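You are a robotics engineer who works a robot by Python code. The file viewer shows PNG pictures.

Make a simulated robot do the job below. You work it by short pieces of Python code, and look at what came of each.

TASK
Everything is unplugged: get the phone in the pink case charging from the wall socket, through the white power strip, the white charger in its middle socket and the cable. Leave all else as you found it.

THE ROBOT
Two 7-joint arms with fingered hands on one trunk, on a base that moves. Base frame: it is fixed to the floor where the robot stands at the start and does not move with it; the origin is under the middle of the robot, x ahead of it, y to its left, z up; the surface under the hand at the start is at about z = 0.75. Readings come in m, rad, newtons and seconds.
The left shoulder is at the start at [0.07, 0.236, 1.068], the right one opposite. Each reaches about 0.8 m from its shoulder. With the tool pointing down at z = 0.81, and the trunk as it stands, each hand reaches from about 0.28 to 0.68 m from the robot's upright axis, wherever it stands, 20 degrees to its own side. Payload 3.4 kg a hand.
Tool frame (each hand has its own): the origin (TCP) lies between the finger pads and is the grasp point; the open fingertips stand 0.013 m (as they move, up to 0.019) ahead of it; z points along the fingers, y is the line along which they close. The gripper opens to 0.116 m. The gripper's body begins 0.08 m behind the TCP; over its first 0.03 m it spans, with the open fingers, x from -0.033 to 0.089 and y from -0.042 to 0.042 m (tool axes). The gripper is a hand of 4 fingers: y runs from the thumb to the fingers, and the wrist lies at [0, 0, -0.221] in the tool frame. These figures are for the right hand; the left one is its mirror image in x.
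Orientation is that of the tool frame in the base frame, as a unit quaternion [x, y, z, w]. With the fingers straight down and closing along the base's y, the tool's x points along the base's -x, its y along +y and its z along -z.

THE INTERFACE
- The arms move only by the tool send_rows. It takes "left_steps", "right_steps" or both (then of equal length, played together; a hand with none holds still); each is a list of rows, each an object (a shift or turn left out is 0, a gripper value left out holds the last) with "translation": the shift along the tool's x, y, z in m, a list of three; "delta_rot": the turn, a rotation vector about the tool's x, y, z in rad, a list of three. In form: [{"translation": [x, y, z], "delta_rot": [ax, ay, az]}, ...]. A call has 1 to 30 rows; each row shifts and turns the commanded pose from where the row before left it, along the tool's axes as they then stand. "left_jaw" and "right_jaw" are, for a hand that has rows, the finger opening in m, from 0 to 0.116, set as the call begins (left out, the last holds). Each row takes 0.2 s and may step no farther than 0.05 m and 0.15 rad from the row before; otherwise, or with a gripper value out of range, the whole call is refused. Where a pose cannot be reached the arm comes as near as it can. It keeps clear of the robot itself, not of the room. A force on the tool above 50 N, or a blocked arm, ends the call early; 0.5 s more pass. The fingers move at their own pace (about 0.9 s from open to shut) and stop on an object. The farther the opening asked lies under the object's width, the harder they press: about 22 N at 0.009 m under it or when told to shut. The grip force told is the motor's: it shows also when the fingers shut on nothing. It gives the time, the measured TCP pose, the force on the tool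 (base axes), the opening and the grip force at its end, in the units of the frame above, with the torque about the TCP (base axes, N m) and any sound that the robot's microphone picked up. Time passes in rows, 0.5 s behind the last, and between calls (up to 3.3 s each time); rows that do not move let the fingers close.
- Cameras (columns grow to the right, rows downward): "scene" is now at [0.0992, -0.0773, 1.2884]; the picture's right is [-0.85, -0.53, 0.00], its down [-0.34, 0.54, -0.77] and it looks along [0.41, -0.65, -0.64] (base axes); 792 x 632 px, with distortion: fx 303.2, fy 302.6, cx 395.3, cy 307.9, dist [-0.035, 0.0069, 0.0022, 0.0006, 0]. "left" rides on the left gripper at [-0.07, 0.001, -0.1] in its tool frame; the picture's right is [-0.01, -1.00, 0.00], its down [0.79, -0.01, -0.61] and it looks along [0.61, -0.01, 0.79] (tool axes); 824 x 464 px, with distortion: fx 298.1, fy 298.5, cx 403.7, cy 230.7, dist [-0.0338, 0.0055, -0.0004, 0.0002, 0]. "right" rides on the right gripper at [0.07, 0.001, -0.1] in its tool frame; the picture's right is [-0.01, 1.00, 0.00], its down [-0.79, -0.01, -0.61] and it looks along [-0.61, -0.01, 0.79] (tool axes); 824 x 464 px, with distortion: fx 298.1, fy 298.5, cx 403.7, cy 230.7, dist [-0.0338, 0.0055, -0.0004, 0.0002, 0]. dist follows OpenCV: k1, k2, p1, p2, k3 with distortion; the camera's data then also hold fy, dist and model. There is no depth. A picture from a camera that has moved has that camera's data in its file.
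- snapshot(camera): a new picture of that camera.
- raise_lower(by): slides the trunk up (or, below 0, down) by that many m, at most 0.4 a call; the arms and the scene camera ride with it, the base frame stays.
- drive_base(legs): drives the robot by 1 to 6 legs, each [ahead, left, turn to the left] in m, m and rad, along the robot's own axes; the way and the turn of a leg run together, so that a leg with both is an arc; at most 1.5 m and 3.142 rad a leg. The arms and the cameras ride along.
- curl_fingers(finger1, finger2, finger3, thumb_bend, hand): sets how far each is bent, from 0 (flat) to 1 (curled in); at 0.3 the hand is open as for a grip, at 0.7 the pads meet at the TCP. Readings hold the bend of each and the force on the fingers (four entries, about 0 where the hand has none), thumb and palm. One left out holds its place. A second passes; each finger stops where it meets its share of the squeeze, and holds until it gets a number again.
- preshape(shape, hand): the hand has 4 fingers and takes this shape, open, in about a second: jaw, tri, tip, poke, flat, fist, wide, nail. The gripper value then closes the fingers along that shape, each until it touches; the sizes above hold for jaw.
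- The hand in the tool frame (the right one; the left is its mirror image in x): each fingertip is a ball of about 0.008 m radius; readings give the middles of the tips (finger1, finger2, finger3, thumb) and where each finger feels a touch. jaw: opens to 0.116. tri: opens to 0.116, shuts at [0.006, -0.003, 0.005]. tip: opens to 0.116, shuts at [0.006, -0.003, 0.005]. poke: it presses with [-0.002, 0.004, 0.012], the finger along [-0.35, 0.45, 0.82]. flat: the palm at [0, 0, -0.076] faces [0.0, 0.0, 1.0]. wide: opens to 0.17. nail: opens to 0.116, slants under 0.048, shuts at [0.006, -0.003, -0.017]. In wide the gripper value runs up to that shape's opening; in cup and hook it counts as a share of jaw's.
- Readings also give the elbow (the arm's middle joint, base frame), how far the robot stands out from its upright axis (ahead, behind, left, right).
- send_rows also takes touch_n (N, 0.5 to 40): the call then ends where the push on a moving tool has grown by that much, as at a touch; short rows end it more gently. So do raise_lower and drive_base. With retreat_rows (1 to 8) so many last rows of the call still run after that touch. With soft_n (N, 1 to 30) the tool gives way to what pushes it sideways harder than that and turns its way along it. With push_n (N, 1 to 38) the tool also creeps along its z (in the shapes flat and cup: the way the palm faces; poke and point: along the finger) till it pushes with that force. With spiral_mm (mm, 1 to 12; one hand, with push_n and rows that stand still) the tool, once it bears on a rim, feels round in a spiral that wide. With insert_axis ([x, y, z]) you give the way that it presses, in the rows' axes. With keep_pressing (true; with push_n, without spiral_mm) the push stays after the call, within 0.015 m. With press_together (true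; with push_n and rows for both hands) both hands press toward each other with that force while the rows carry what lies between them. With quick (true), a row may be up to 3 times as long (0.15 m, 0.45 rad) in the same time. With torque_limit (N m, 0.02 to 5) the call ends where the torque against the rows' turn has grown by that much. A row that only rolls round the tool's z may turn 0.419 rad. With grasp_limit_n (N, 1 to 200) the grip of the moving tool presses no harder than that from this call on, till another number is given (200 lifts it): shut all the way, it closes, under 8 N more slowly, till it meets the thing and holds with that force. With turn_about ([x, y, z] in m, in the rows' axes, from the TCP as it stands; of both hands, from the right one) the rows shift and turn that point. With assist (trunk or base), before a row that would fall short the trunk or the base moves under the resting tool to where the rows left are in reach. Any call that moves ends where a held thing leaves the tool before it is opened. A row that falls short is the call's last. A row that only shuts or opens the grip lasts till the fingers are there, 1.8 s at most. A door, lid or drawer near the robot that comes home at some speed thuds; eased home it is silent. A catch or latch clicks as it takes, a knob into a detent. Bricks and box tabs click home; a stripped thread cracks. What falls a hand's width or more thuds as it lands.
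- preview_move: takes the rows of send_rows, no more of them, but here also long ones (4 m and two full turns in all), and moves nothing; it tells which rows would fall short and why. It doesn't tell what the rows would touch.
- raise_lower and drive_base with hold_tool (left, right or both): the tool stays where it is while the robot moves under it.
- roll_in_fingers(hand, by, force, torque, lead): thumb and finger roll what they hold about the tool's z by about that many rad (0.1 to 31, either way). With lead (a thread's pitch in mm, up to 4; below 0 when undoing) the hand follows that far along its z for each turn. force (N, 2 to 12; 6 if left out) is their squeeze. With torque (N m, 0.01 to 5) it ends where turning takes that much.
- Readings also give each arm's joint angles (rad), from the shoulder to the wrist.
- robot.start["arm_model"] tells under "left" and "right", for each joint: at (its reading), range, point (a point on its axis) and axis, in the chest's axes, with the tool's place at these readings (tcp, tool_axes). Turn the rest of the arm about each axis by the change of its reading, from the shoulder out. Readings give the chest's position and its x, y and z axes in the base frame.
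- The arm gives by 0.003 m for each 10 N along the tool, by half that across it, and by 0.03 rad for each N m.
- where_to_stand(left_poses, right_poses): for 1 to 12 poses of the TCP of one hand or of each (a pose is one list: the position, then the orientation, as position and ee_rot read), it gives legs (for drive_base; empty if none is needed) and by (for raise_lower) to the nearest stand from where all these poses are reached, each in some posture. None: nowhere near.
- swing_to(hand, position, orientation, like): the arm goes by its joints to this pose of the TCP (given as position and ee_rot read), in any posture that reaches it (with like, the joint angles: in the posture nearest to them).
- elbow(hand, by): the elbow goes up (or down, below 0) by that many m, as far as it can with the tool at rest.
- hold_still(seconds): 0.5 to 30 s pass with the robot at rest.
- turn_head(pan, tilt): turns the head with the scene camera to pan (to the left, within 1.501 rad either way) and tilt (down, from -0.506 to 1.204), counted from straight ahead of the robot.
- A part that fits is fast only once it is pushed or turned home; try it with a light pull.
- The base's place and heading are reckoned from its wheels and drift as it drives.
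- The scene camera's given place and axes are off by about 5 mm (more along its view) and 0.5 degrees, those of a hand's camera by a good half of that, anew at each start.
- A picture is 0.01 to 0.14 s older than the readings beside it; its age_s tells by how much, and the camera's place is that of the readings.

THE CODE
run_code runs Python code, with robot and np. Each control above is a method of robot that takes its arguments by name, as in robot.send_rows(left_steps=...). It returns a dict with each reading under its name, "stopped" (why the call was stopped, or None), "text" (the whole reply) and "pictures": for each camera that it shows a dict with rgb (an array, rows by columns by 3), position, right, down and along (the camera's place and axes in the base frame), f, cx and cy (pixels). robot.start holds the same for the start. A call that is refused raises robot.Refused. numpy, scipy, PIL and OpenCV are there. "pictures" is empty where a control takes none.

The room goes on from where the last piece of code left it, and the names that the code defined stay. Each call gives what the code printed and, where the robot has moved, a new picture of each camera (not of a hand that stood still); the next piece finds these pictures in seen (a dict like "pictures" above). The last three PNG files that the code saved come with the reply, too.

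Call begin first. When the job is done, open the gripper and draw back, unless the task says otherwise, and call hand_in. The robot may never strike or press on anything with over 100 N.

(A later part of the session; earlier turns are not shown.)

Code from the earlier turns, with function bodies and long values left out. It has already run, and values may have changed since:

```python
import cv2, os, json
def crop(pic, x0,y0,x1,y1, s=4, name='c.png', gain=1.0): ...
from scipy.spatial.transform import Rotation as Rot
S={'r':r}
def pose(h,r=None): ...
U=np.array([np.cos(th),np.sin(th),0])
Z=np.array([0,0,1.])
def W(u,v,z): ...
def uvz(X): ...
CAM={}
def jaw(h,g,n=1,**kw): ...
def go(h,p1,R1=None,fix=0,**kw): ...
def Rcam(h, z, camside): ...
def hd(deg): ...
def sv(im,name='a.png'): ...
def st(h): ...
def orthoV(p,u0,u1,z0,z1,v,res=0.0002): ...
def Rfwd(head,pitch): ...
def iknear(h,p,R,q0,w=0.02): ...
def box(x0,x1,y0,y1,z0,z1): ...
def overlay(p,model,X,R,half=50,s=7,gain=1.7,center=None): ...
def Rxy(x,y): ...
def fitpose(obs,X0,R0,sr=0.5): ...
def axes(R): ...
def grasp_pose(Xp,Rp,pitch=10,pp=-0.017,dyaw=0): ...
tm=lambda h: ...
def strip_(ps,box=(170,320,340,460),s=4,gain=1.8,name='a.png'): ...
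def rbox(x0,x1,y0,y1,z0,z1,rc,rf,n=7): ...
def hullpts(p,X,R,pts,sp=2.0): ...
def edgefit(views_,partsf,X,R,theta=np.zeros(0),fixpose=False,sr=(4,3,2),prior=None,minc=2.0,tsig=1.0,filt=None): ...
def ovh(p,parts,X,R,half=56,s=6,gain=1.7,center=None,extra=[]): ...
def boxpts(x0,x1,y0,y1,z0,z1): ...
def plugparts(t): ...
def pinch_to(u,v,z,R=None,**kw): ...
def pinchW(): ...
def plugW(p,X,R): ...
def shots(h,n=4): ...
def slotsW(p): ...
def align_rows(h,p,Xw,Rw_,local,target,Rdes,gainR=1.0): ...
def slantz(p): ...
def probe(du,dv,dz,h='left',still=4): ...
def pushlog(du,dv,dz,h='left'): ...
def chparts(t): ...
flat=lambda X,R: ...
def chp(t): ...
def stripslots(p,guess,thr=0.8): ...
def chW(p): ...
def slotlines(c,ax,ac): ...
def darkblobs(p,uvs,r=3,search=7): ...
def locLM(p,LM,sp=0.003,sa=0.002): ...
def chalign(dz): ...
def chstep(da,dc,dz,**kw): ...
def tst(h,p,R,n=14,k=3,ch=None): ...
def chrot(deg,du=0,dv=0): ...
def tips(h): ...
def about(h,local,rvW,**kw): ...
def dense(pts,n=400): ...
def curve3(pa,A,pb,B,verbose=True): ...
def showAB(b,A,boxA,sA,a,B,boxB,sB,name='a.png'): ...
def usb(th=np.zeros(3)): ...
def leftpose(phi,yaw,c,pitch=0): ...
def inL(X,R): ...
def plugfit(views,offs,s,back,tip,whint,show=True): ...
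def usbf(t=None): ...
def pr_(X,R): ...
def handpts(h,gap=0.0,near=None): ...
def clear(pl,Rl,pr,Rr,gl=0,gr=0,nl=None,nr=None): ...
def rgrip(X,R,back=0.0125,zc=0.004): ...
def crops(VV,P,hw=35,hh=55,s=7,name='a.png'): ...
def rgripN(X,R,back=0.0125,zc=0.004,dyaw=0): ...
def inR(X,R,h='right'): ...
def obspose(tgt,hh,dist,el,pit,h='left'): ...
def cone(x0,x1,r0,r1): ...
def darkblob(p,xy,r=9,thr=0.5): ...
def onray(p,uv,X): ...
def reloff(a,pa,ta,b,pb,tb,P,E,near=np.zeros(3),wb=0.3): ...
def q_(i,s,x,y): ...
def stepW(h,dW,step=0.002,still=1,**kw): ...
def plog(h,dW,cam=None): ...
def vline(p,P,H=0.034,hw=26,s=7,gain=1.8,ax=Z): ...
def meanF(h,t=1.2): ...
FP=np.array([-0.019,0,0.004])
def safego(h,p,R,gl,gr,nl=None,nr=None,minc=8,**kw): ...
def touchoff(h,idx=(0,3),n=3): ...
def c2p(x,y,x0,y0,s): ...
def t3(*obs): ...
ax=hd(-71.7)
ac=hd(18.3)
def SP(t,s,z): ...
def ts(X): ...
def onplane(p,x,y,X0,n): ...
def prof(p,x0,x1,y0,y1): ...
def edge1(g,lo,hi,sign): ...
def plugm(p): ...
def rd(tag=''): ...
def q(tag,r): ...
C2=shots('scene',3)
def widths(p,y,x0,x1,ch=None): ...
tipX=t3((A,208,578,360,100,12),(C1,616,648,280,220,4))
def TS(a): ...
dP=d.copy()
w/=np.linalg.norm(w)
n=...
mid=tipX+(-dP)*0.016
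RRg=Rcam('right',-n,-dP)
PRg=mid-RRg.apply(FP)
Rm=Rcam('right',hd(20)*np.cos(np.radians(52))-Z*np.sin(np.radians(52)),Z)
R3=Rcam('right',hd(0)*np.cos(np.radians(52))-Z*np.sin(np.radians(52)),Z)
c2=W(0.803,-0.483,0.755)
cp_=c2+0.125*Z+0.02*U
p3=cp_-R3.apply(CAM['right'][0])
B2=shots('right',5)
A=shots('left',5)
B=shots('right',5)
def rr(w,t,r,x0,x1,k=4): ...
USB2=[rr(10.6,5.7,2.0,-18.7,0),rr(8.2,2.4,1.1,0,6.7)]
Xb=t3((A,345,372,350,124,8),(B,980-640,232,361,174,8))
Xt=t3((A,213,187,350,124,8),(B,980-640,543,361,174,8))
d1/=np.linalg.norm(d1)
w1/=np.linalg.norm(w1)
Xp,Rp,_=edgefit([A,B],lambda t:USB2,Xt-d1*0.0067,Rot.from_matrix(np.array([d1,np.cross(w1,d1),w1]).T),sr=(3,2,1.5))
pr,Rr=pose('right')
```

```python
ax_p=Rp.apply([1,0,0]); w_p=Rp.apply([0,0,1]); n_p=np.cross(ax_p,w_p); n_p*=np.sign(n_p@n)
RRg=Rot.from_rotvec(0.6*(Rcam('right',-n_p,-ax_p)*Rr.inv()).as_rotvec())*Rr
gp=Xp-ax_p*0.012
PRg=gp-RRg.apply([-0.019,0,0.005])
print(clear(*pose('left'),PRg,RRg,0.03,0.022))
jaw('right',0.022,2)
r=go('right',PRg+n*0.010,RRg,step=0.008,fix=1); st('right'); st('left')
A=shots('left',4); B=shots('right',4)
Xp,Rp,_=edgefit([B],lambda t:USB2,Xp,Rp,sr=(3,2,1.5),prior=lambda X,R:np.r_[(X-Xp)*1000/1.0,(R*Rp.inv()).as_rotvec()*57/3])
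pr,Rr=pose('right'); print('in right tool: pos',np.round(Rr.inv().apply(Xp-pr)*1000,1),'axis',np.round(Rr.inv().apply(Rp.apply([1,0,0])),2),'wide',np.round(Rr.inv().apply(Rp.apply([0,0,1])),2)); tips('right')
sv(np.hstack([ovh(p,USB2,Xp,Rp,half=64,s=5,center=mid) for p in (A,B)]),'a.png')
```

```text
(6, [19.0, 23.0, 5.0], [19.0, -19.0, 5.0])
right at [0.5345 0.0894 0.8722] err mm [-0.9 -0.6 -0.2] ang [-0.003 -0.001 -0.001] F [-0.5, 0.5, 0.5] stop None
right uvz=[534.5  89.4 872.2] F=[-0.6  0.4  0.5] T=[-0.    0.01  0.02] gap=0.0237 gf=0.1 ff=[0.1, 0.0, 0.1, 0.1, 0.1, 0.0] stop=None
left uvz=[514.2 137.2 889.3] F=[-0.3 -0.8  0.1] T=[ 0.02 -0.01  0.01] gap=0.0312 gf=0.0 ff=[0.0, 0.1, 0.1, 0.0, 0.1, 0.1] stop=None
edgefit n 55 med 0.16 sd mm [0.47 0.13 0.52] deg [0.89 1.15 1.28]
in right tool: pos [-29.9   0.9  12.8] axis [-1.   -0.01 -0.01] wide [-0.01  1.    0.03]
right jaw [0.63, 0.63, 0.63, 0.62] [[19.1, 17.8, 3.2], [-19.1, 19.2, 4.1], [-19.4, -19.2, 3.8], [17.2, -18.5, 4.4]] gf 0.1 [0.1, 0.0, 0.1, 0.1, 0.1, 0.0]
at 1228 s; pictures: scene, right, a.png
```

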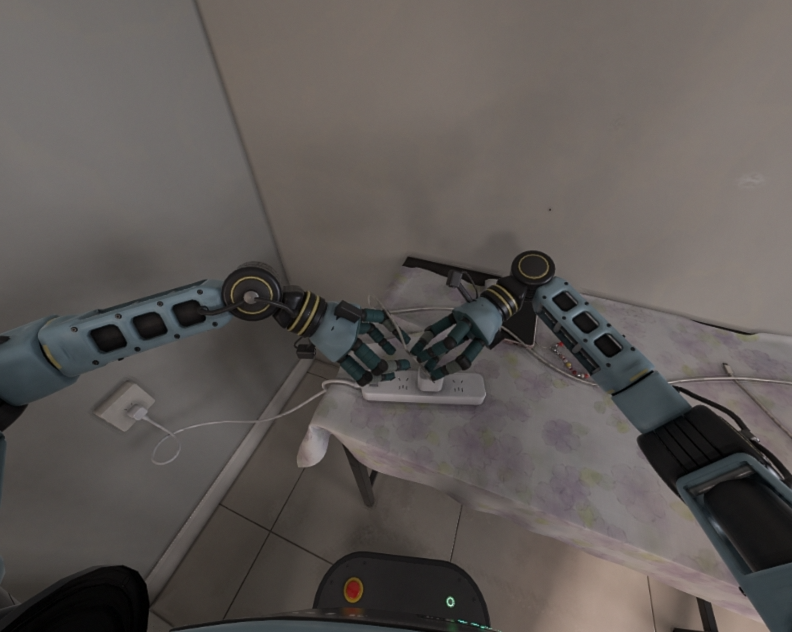

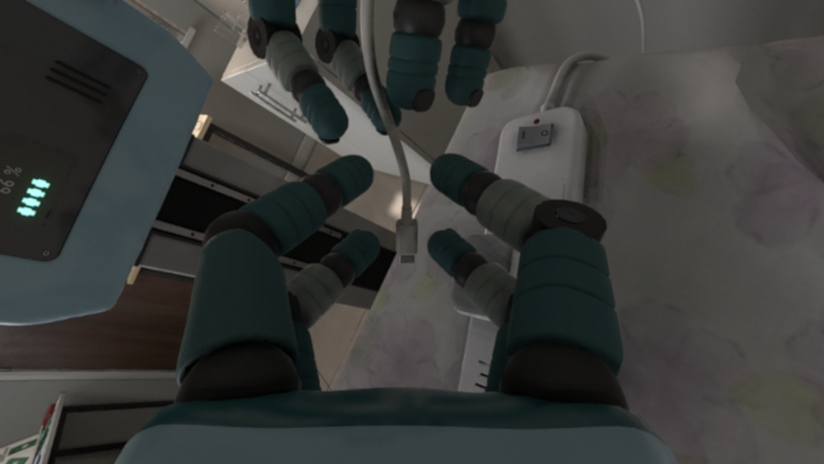

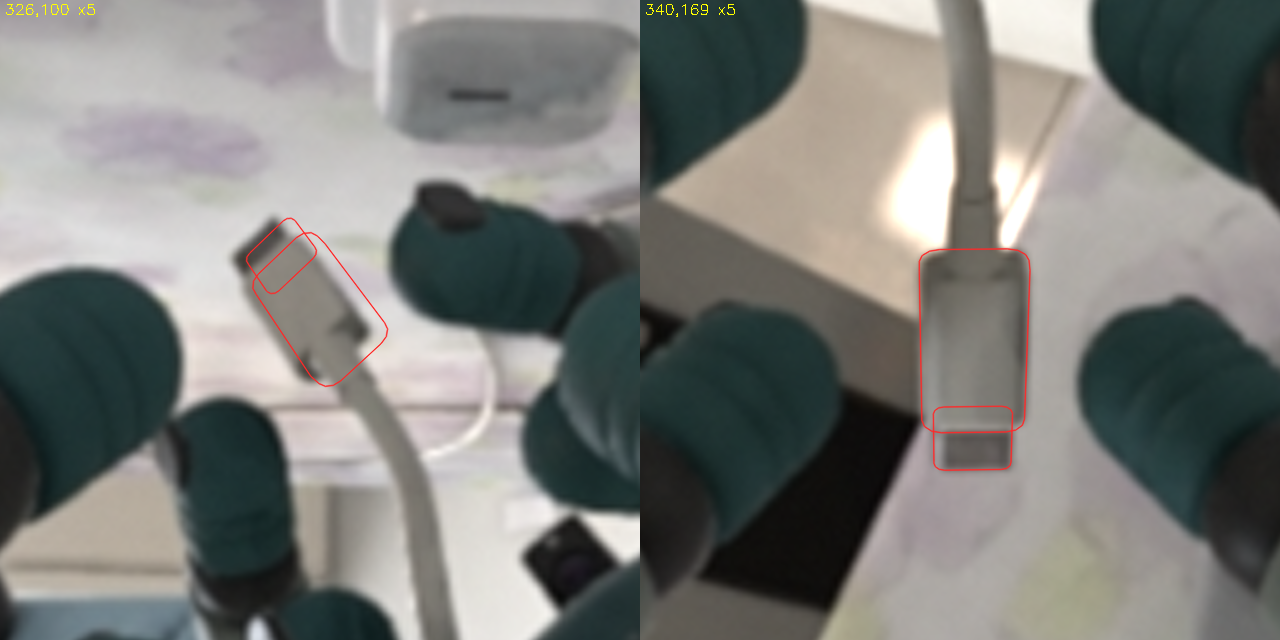

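```python
pr,Rr=pose('right')
r=stepW('right',Rr.apply([0.001,0.0012,0.0085]),step=0.003); st('right'); st('left')
A=shots('left',4); B=shots('right',4)
Xp,Rp,_=edgefit([B],lambda t:USB2,Xp,Rp,sr=(3,2,1.5),prior=lambda X,R:np.r_[(X-Xp)*1000/1.0,(R*Rp.inv()).as_rotvec()*57/3])
def intool():
    pr,Rr=pose('right'); print('in right tool: pos',np.round(Rr.inv().apply(Xp-pr)*1000,1),'axis',np.round(Rr.inv().apply(Rp.apply([1,0,0])),3),'wide',np.round(Rr.inv().apply(Rp.apply([0,0,1])),3))
intool(); tips('right')
sv(np.hstack([ovh(p,USB2,Xp,Rp,half=64,s=5,center=mid) for p in (A,B)]),'a.png')
```

```text
right uvz=[529.8  95.9 868. ] F=[-0.2  0.1  1. ] T=[ 0.02 -0.03 -0.02] gap=0.0237 gf=0.3 ff=[0.0, 0.0, 0.0, 0.0, 0.1, 0.0] stop=None
left uvz=[514.2 137.3 889.3] F=[ 0.2 -0.7 -0.2] T=[-0.03  0.01  0.  ] gap=0.0312 gf=0.0 ff=[0.0, 0.1, 0.0, 0.0, 0.0, 0.0] stop=None
edgefit n 53 med 0.15 sd mm [0.49 0.1  0.53] deg [0.91 1.1  1.18]
in right tool: pos [-30.7  -0.1   3.7] axis [-1.    -0.023 -0.008] wide [-0.023  0.999  0.046]
right jaw [0.63, 0.63, 0.63, 0.62] [[19.1, 17.8, 3.2], [-19.1, 19.2, 4.1], [-19.4, -19.2, 3.8], [17.2, -18.5, 4.4]] gf 0.3 [0.0, 0.0, 0.0, 0.0, 0.1, 0.0]
at 1229 s; pictures: scene, right, a.png
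```

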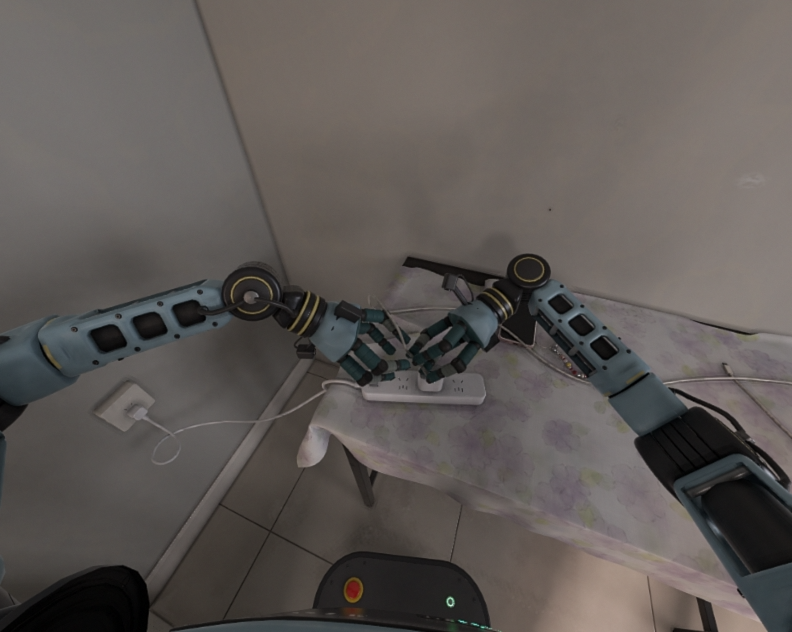

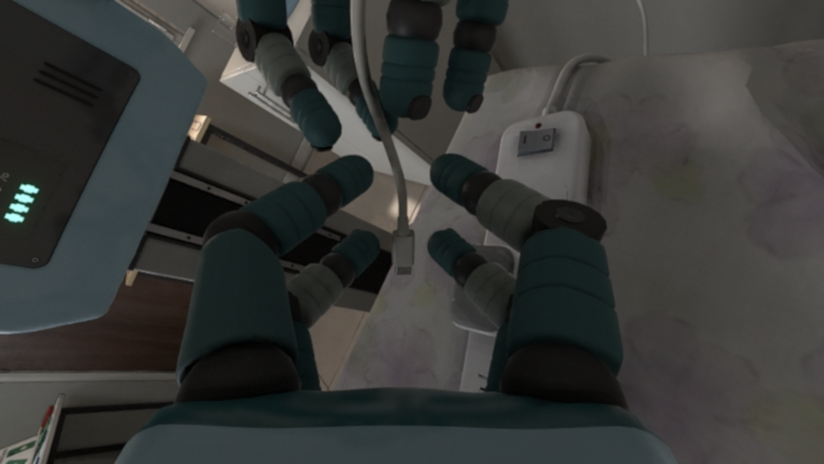

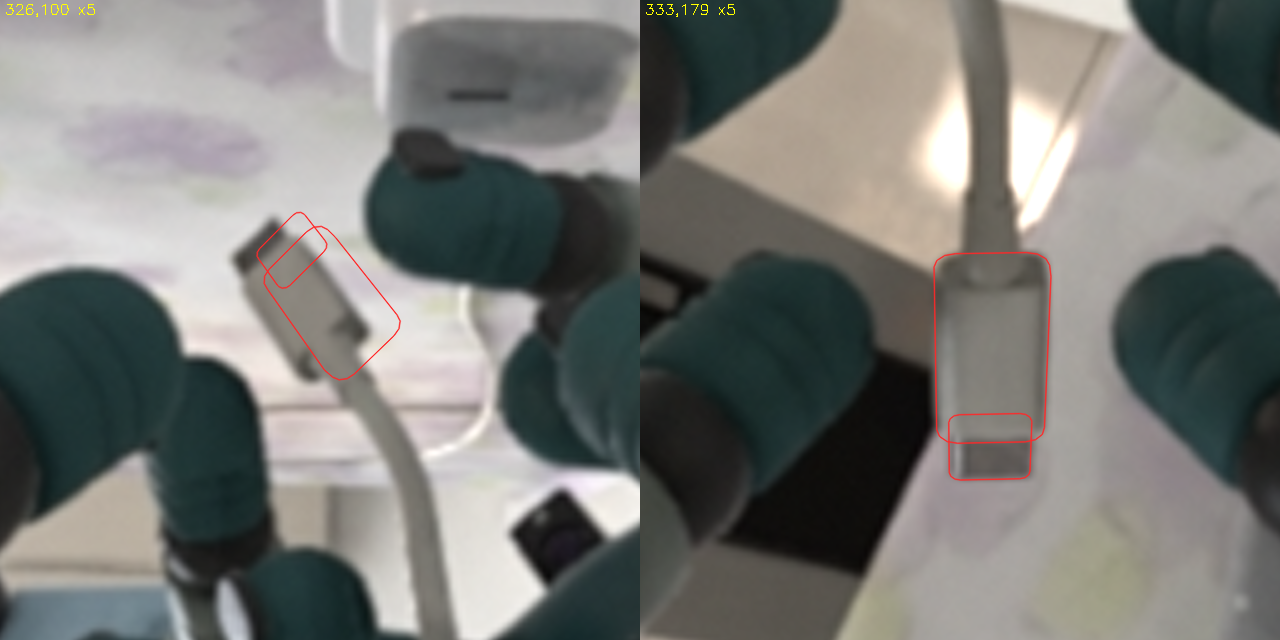

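```python
def toff(h,idx):
    r=S['r']; t=r.get(h+'_touch'); ft=np.array(r[h+'_fingertips'])
    return [None if (not t or t[i] is None) else np.round((np.array(t[i])-ft[i])*1000,1).tolist() for i in idx]
r=jaw('right',0.0,6,grasp_limit_n=4); tips('right'); print(toff('right',range(4)))
B=shots('right',3); A=shots('left',3); i1=np.hstack([ovh(p,[],Xp,Rp,half=64,s=5,center=mid) for p in (A,B)])
ff=S['r']['right_finger forces']
if ff[1]>0.5 and ff[2]>0.5:
    r=jaw('right',0.0,3,grasp_limit_n=12); tips('right'); print(toff('right',range(4)))
B=shots('right',3); A=shots('left',3); st('right')
sv(np.vstack([i1,np.hstack([ovh(p,[],Xp,Rp,half=64,s=5,center=mid) for p in (A,B)])]),'a.png')
```

```text
right jaw [0.69, 0.71, 0.71, 0.7] [[19.4, 9.1, 5.4], [-18.8, 7.8, 2.4], [-18.7, -6.9, 3.1], [18.4, -7.8, 5.6]] gf 3.8 [0.0, 0.0, 0.1, 0.1, 0.0, 0.0]
[None, None, None, None]
right uvz=[529.7  95.9 867.9] F=[-0.1  0.2  0.1] T=[-0.01 -0.04  0.03] gap=0.0 gf=3.8 ff=[0.0, 0.0, 0.1, 0.1, 0.0, 0.0] stop=None
at 1236 s; pictures: scene, right, a.png
```

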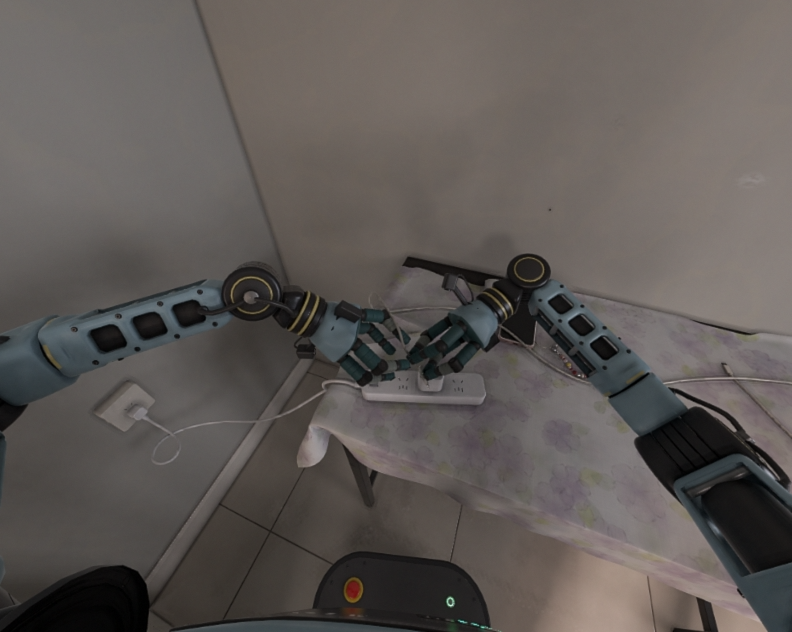

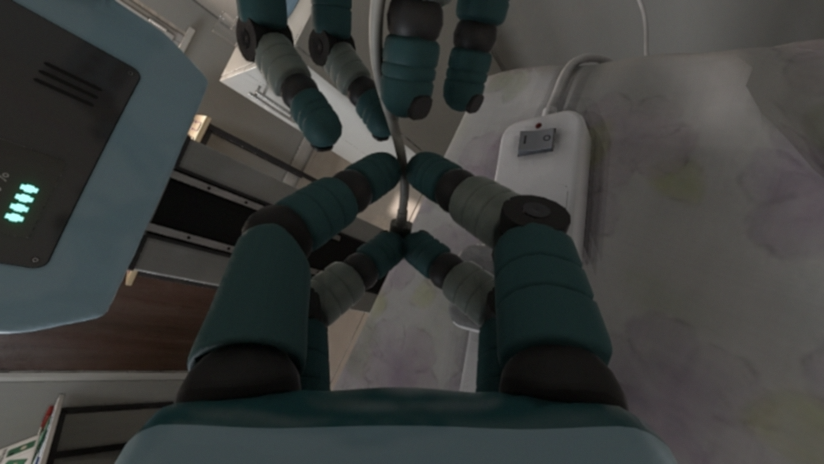

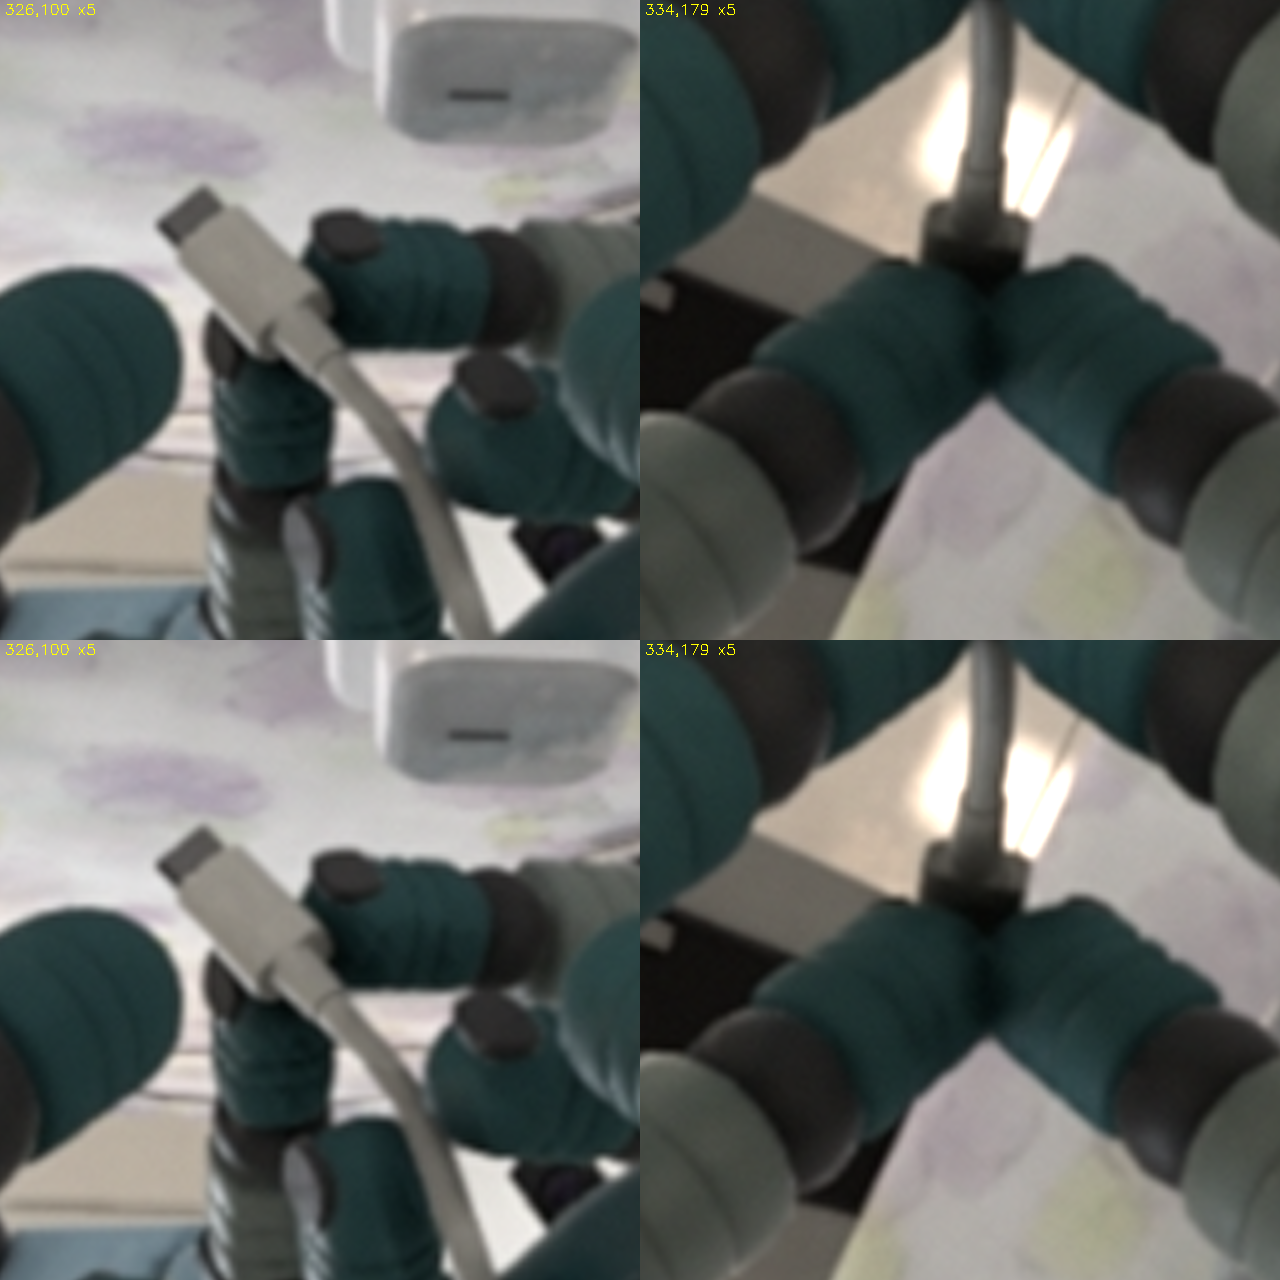

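```python
r=stepW('right',n*0.04,step=0.01)
r=go('right',pose('right')[0]+n*0.04+ax*0.02)
jaw('right',0.0,2,grasp_limit_n=200)
pit=np.radians(75); RR3=Rcam('right',-ax*np.cos(pit)-Z*np.sin(pit),ax*0+(-ax))
RR3=Rcam('right',-ax*np.cos(np.radians(50))-Z*np.sin(np.radians(50)),Z)
PR3=SP(0.160,0.0,0.789)-RR3.apply(FP)
r=safego('right',PR3+0.05*Z+ax*0.015,RR3,0.03,0.0)
r=go('right',PR3+0.008*Z,RR3,fix=1); st('right')
A=shots('left',3); C1=shots('scene',3); B=shots('right',3)
```

```text
right at [0.5927 0.0283 0.899 ] err mm [ 1.1 -0.5  0.1] ang [ 0.001  0.002 -0.002] F [0.5, 0.0, 0.0] stop None
clear (67, [19.0, -23.0, 5.0], [19.0, -8.0, 5.0])
right at [0.5637 0.0378 0.8562] err mm [-0.9 -1.1  1.9] ang [0.001 0.004 0.   ] F [-0.2, -0.2, -0.4] stop None
right at [0.5645 0.0529 0.8214] err mm [ 4.6 -0.2  9.1] ang [-0.004  0.033 -0.003] F [-0.4, -1.4, 7.5] stop stopped in row 1 (right hand): the force on the tool passed its limit at 53 N (the readings are from after the stop); the commanded pose is now the measured one
right uvz=[564.5  52.9 821.4] F=[-0.  -1.5  7.5] T=[0.13 0.1  0.02] gap=0.0 gf=6.4 ff=[0.1, 0.0, 0.1, 0.2, 7.6, 0.0] stop=stopped in row 1 (right hand): the force on the tool passed its limit at 53 N (the readings are from after the stop); the commanded pose is now the measured one
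     right_touch : [None, None, None, [0.016, -0.0085, 0.0142]]
     stops so far : 1, the hardest at 53 N
     stopped in row 1 (right hand) : the force on the tool passed its limit at 53 N (the readings are from after the stop); the commanded pose is now the measured one
at 1248 s; hardest force stop 53 N; pictures: scene, right
```

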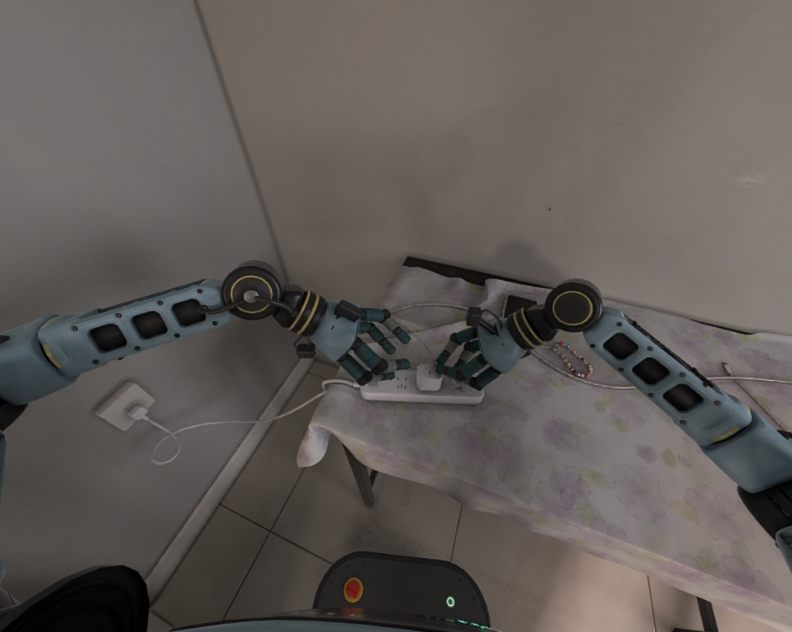

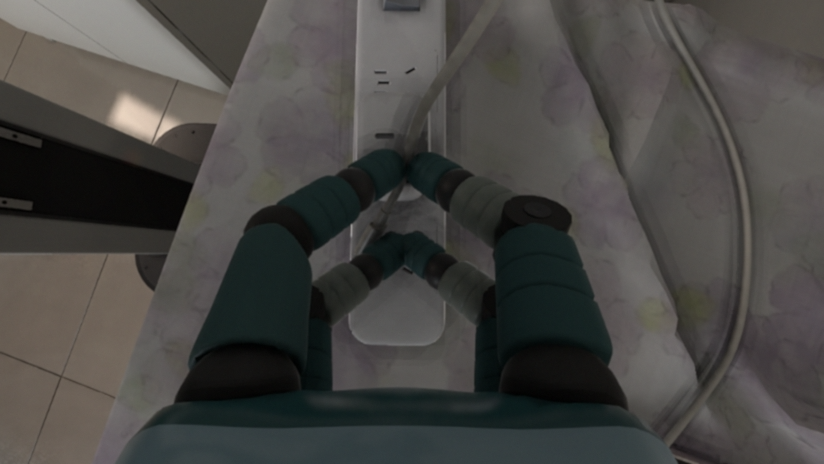

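```python
r=stepW('right',0.02*Z,step=0.005); st('right')
C3=shots('scene',3); A3=shots('left',3); B3=shots('right',3)
a=np.hstack([cv2.resize(p['rgb'][280:500,280:560],None,fx=2.5,fy=2.5,interpolation=cv2.INTER_CUBIC) for p in (C2,C3)]); sv(np.clip(a*1.4,0,255).astype(np.uint8),'a.png')
sv(np.clip(cv2.resize(B3['rgb'][60:400,280:540],None,fx=3,fy=3,interpolation=cv2.INTER_CUBIC)*1.6,0,255).astype(np.uint8),'b.png')
sv(np.clip(cv2.resize(A3['rgb'][::-1,::-1][164:,200:620],None,fx=3,fy=3,interpolation=cv2.INTER_CUBIC)*1.6,0,255).astype(np.uint8),'c.png')
```

```text
right uvz=[562.6  52.8 841.3] F=[0.2 0.4 0.3] T=[ 0.02 -0.04 -0.03] gap=0.0 gf=10.0 ff=[0.0, 0.0, 0.0, 0.1, 0.1, 0.1] stop=None
     stops so far : 1, the hardest at 53 N
at 1249 s; pictures: scene, right, a.png, b.png, c.png
```

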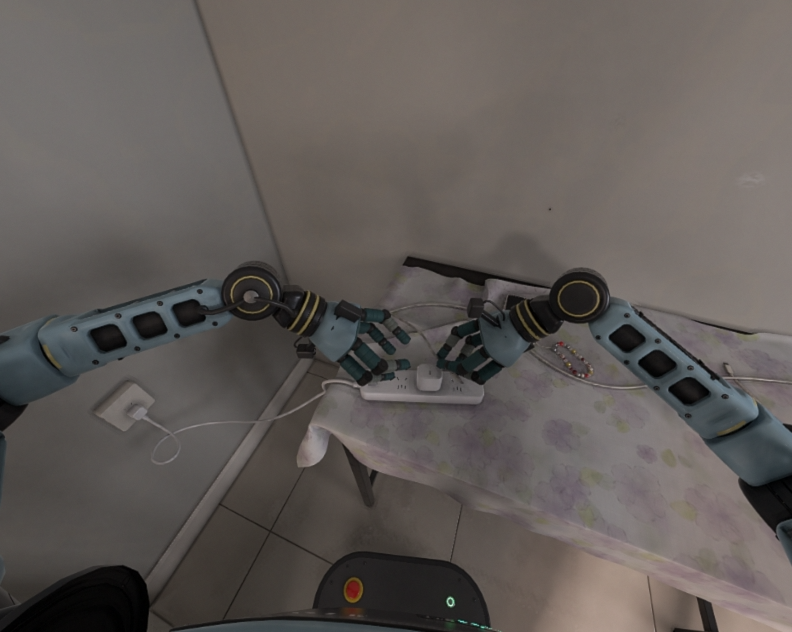

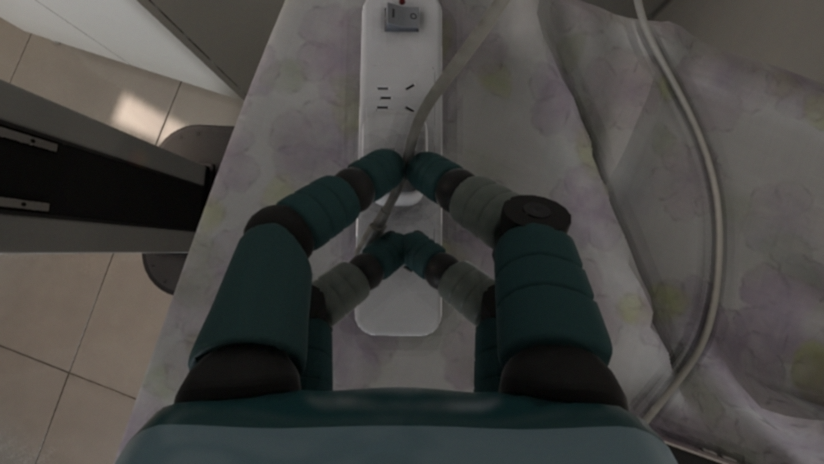

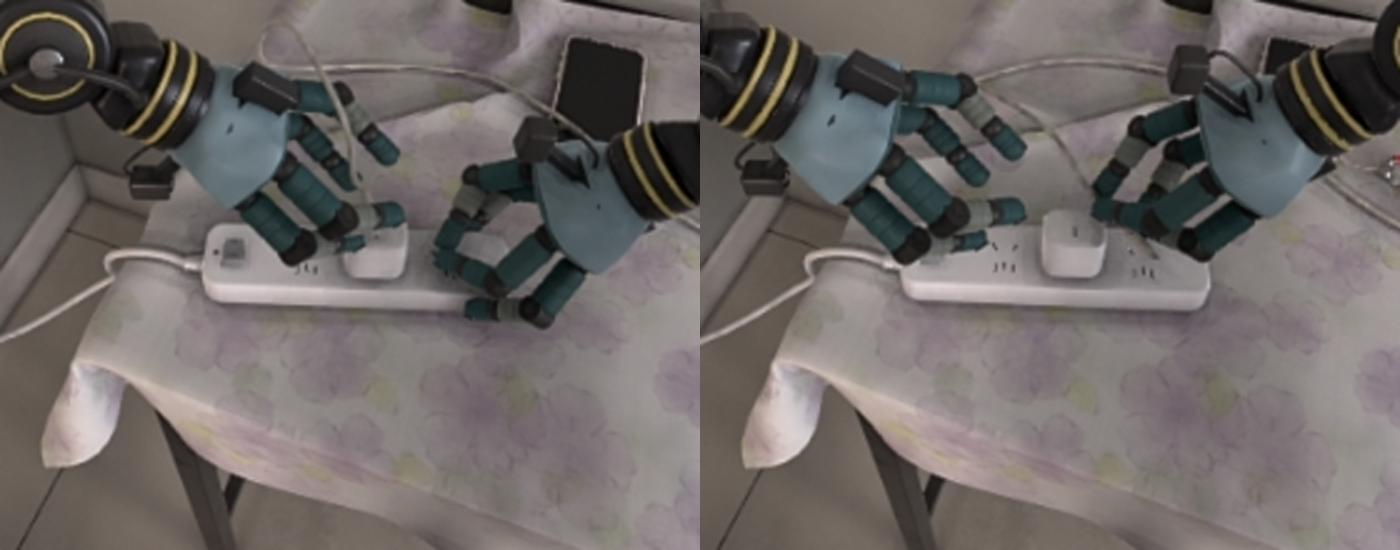

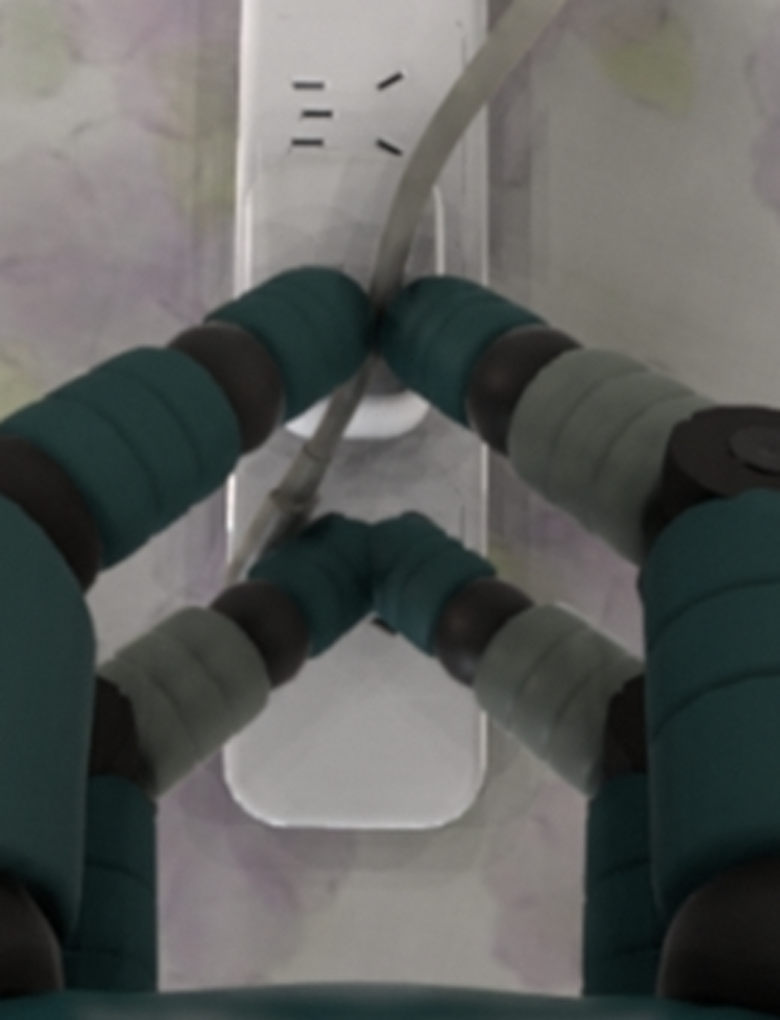

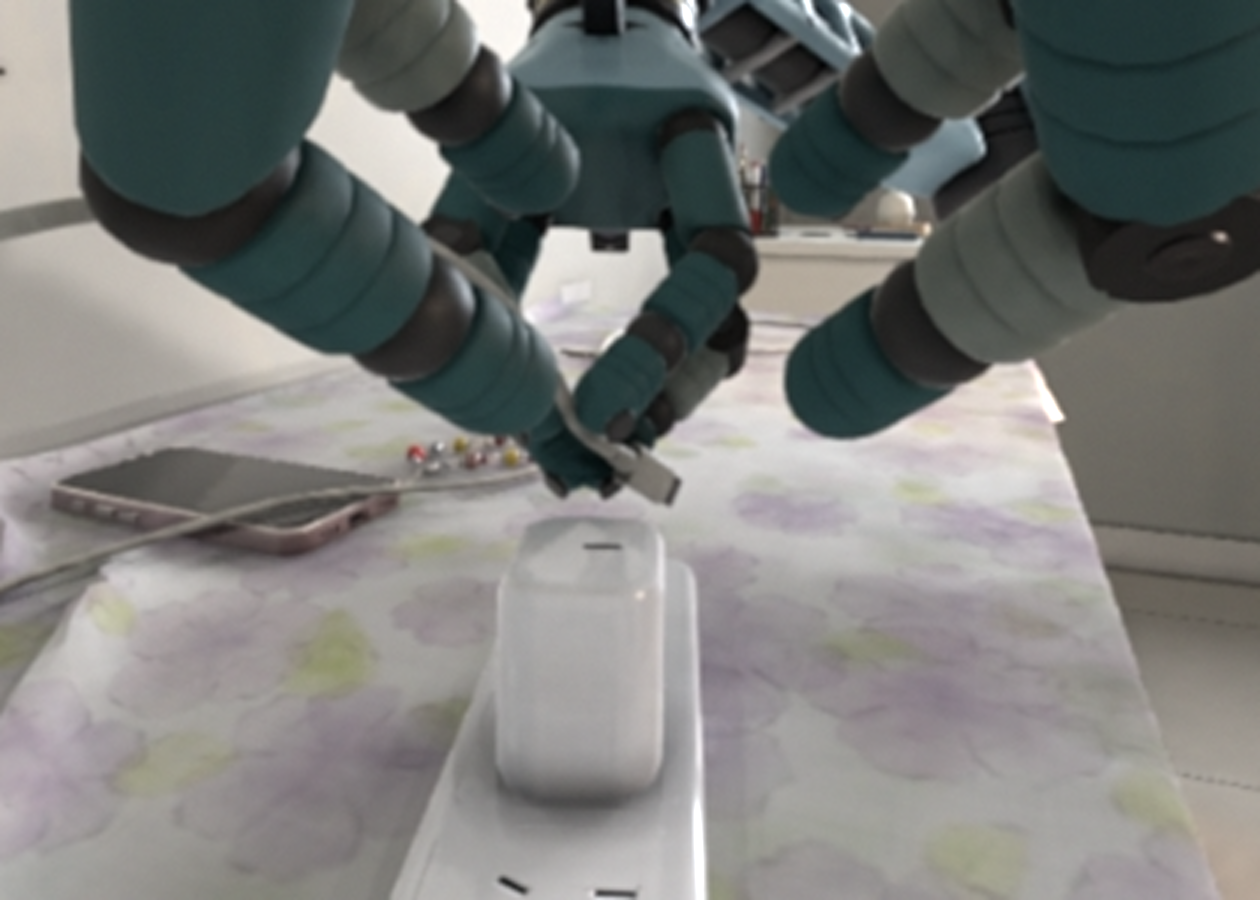

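```python
tips('right')
r=stepW('right',0.045*Z+ax*0.01,step=0.008); st('right'); tips('right')
A=shots('left',4); B=shots('right',4); C1=shots('scene',4)
pr,Rr=pose('right'); cN=pr+Rr.apply([0.019,0,0.005]); print(ts(cN))
crops([A,B],cN,80,90,4)
crop(C1,380,280,520,400,8,'b.png',1.4)
```

```text
right jaw [0.68, 0.72, 0.72, 0.7] [[18.4, 9.0, 5.6], [-19.9, 3.8, 3.1], [-19.1, -4.7, 2.1], [19.7, -7.7, 5.2]] gf 10.0 [0.0, 0.0, 0.0, 0.1, 0.1, 0.1]
right uvz=[567.2  43.8 885.2] F=[-0.2 -0.1  0.1] T=[0.01 0.02 0.01] gap=0.0 gf=10.0 ff=[0.0, 0.1, 0.0, 0.1, 0.1, 0.0] stop=None
     stops so far : 1, the hardest at 53 N
right jaw [0.69, 0.72, 0.72, 0.7] [[18.4, 9.0, 5.6], [-19.9, 3.8, 3.1], [-19.1, -4.7, 2.1], [19.7, -7.7, 5.2]] gf 10.0 [0.0, 0.1, 0.0, 0.1, 0.1, 0.0]
[141.6   3.9 894. ]
[(353, 139), (323, 78)] panel 640
at 1255 s; pictures: scene, right, a.png, b.png
```

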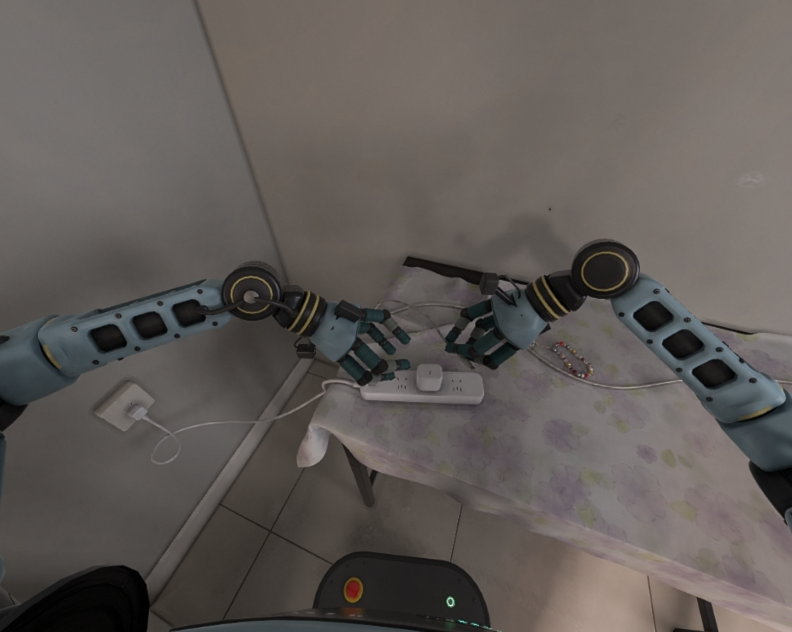

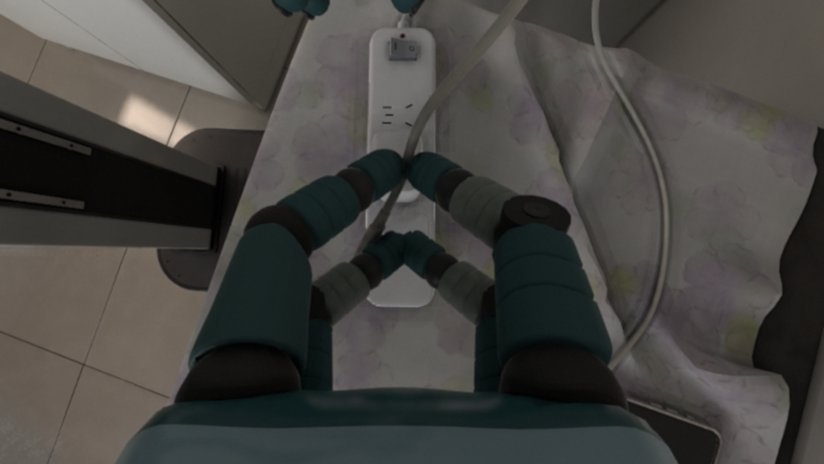

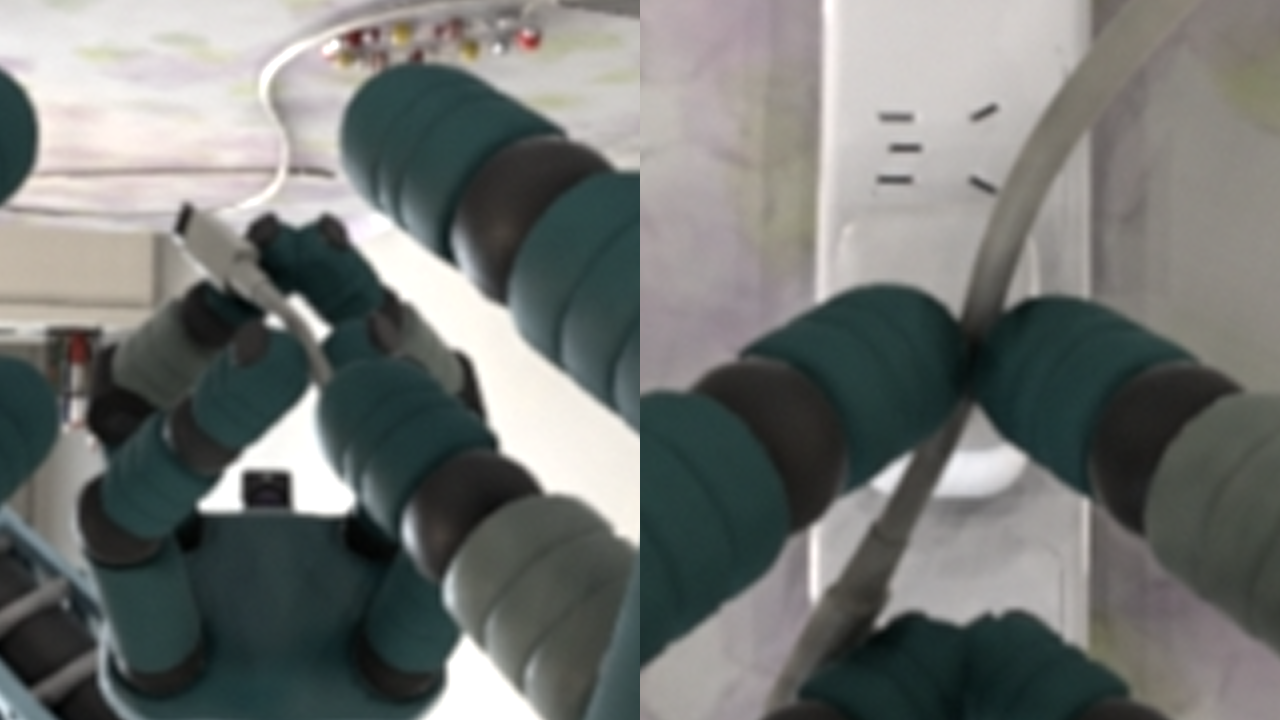

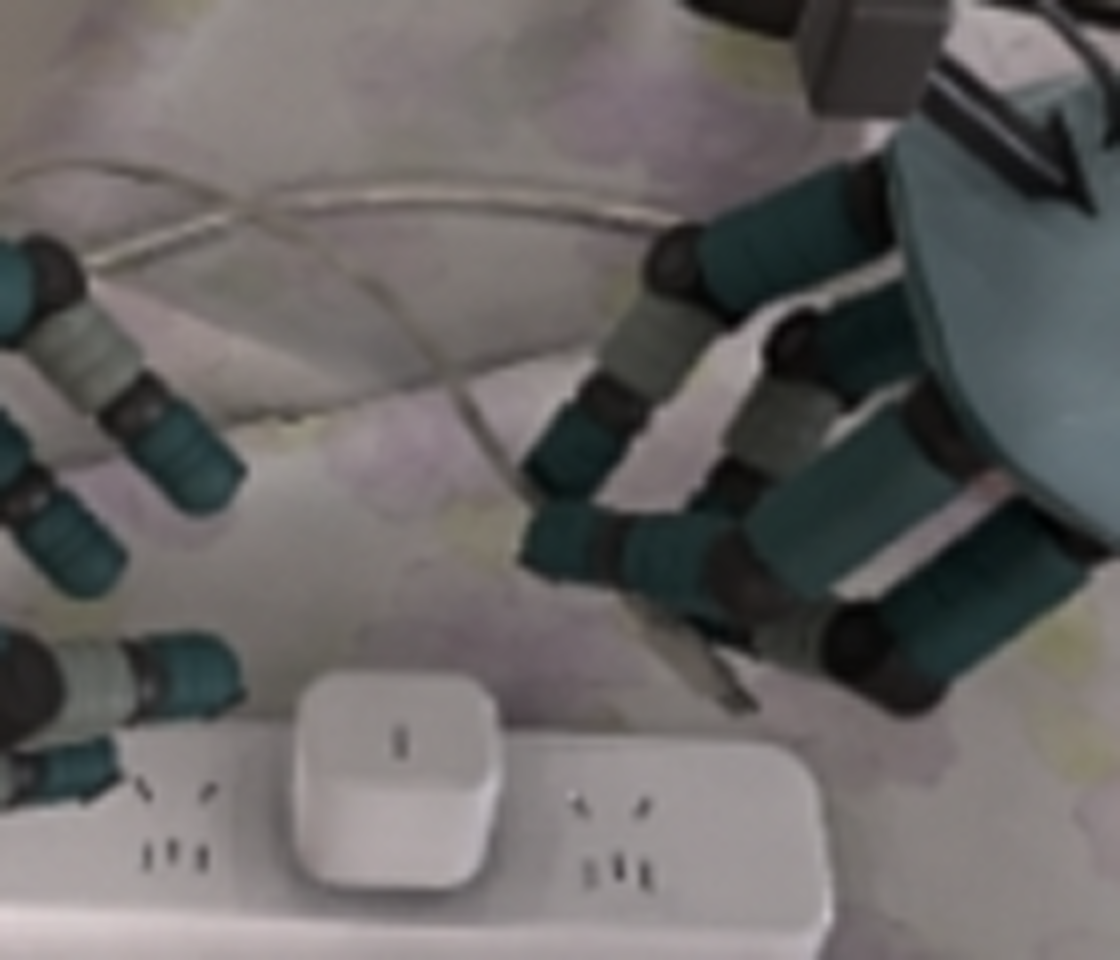

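```python
Bp=[(406,160),(411,140),(420,120),(435,100),(455,78),(480,50),(505,22),(522,2)]
Cp=[c2p(x,y,380,280,8) for x,y in [(535,495),(480,425),(440,365),(385,295),(320,245),(250,205),(170,175),(90,163),(10,180)]]
o=curve3(B,Bp,C1,Cp,verbose=False)
for c_ in o: print([ts(X).tolist() for X in c_])
Xt=t3((A,183,218,353,139,4),(C1,748,703,380,280,8)); print(ts(Xt))
Xb=t3((A,245,272,353,139,4),(B,858-640,595,323,78,4)); print(ts(Xb))
for hh in (18,):
  for pit in (20,35):
    for cs in (Z,-Z):
        R=Rcam('right',hd(hh)*np.cos(np.radians(pit))-Z*np.sin(np.radians(pit)),cs); p=SP(0.114,-0.008,0.862)
        print(hh,pit,cs[2]); tst('right',p,R,n=8,k=3)
```

```text
[]
[[131.7, 6.7, 899.0]]
[[126.3, 9.9, 904.4]]
[[121.1, 15.1, 909.0]]
[[115.7, 21.5, 913.5]]
[[109.3, 28.9, 918.8]]
[[102.6, 36.0, 922.6]]
[[97.0, 41.2, 924.1]]
[549.3  19.3 864.7] [[np.float64(1.7), np.float64(1.2)], [np.float64(-0.1), np.float64(1.1)]]
[176.8 -20.7 864.7]
[556.1  36.2 876.1] [[np.float64(0.7), np.float64(-0.1)], [np.float64(-1.3), np.float64(0.1)]]
[162.9  -9.  876.1]
18 20 1.0
    [(0.16, [0.8, 0.5, -1.5, 2.3, 2.7, 1.8, -0.2], [0.45, -0.26, 0.89]), (0.14, [-0.6, -0.3, -0.8, 2.3, -1.0, -0.8, 1.9], [0.11, -0.15, 0.84]), (0.0, [1.7, 0.2, -2.2, 2.3, -2.9, 1.8, 0.7], [0.53, -0.17, 1.09])]
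18 20 -1.0
    [(0.17, [1.9, 0.0, -2.3, 2.3, -2.7, 1.8, -2.2], [0.51, -0.13, 1.15]), (0.16, [1.9, 0.1, -2.3, 2.3, -2.7, 1.8, -2.2], [0.51, -0.13, 1.14])]
18 35 1.0
    [(0.16, [-0.1, -0.1, -0.8, 2.4, -0.7, -1.5, 2.0], [0.24, -0.18, 0.8]), (0.0, [1.3, 0.5, -1.7, 2.4, -2.9, 1.8, 0.2], [0.52, -0.24, 1.0]), (0.0, [1.3, 0.5, -1.7, 2.4, -2.9, 1.8, 0.2], [0.52, -0.24, 1.0])]
18 35 -1.0
    [(0.16, [1.6, 0.4, -1.9, 2.4, -2.6, 1.7, -2.7], [0.53, -0.22, 1.08]), (0.16, [1.7, 0.4, -1.9, 2.4, -2.6, 1.7, -2.7], [0.53, -0.21, 1.08]), (0.16, [1.6, 0.4, -1.9, 2.4, 0.5, -1.7, 0.4], [0.53, -0.22, 1.07])]
at 1255 s; pictures: none, as the robot has not moved
```

```python
pl,Rl=pose('left')
r=go('left',pl-ax*0.03-ac*0.025+0.01*Z)
r=go('left',pose('left')[0]+0.13*Z-ax*0.02)
RLs=Rcam('left',hd(-25)*np.cos(np.radians(55))-Z*np.sin(np.radians(55)),-Z)
r=go('left',W(0.50,0.26,1.02),RLs)
r=stepW('right',0.05*Z,step=0.012)
print(S['r']['robot x, y, heading'],S['r']['stands out'],np.round(uvz(S['r']['left_elbow']),2),np.round(uvz(S['r']['right_elbow']),2), np.degrees(np.arctan2(U[1],U[0])))
```

```text
left at [0.4805 0.1568 0.8989] err mm [-0.3 -0.9 -1.5] ang [0. 0. 0.] F [0.4, 0.5, -0.1] stop None
left at [0.4732 0.1766 1.0304] err mm [-1.   0.8  1.5] ang [-0.002 -0.002  0.001] F [0.4, 0.6, -0.4] stop None
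left at [0.5006 0.2608 1.0178] err mm [ 0.6  0.8 -2.2] ang [ 0.002  0.003 -0.001] F [-0.3, 0.4, 0.7] stop None
[0.1219, -0.0324, -0.012] [0.495, 0.263, 0.553, 0.486] [0.19 0.51 1.09] [ 0.48 -0.33  0.96] -15.1
at 1267 s; pictures: scene, right, left
```

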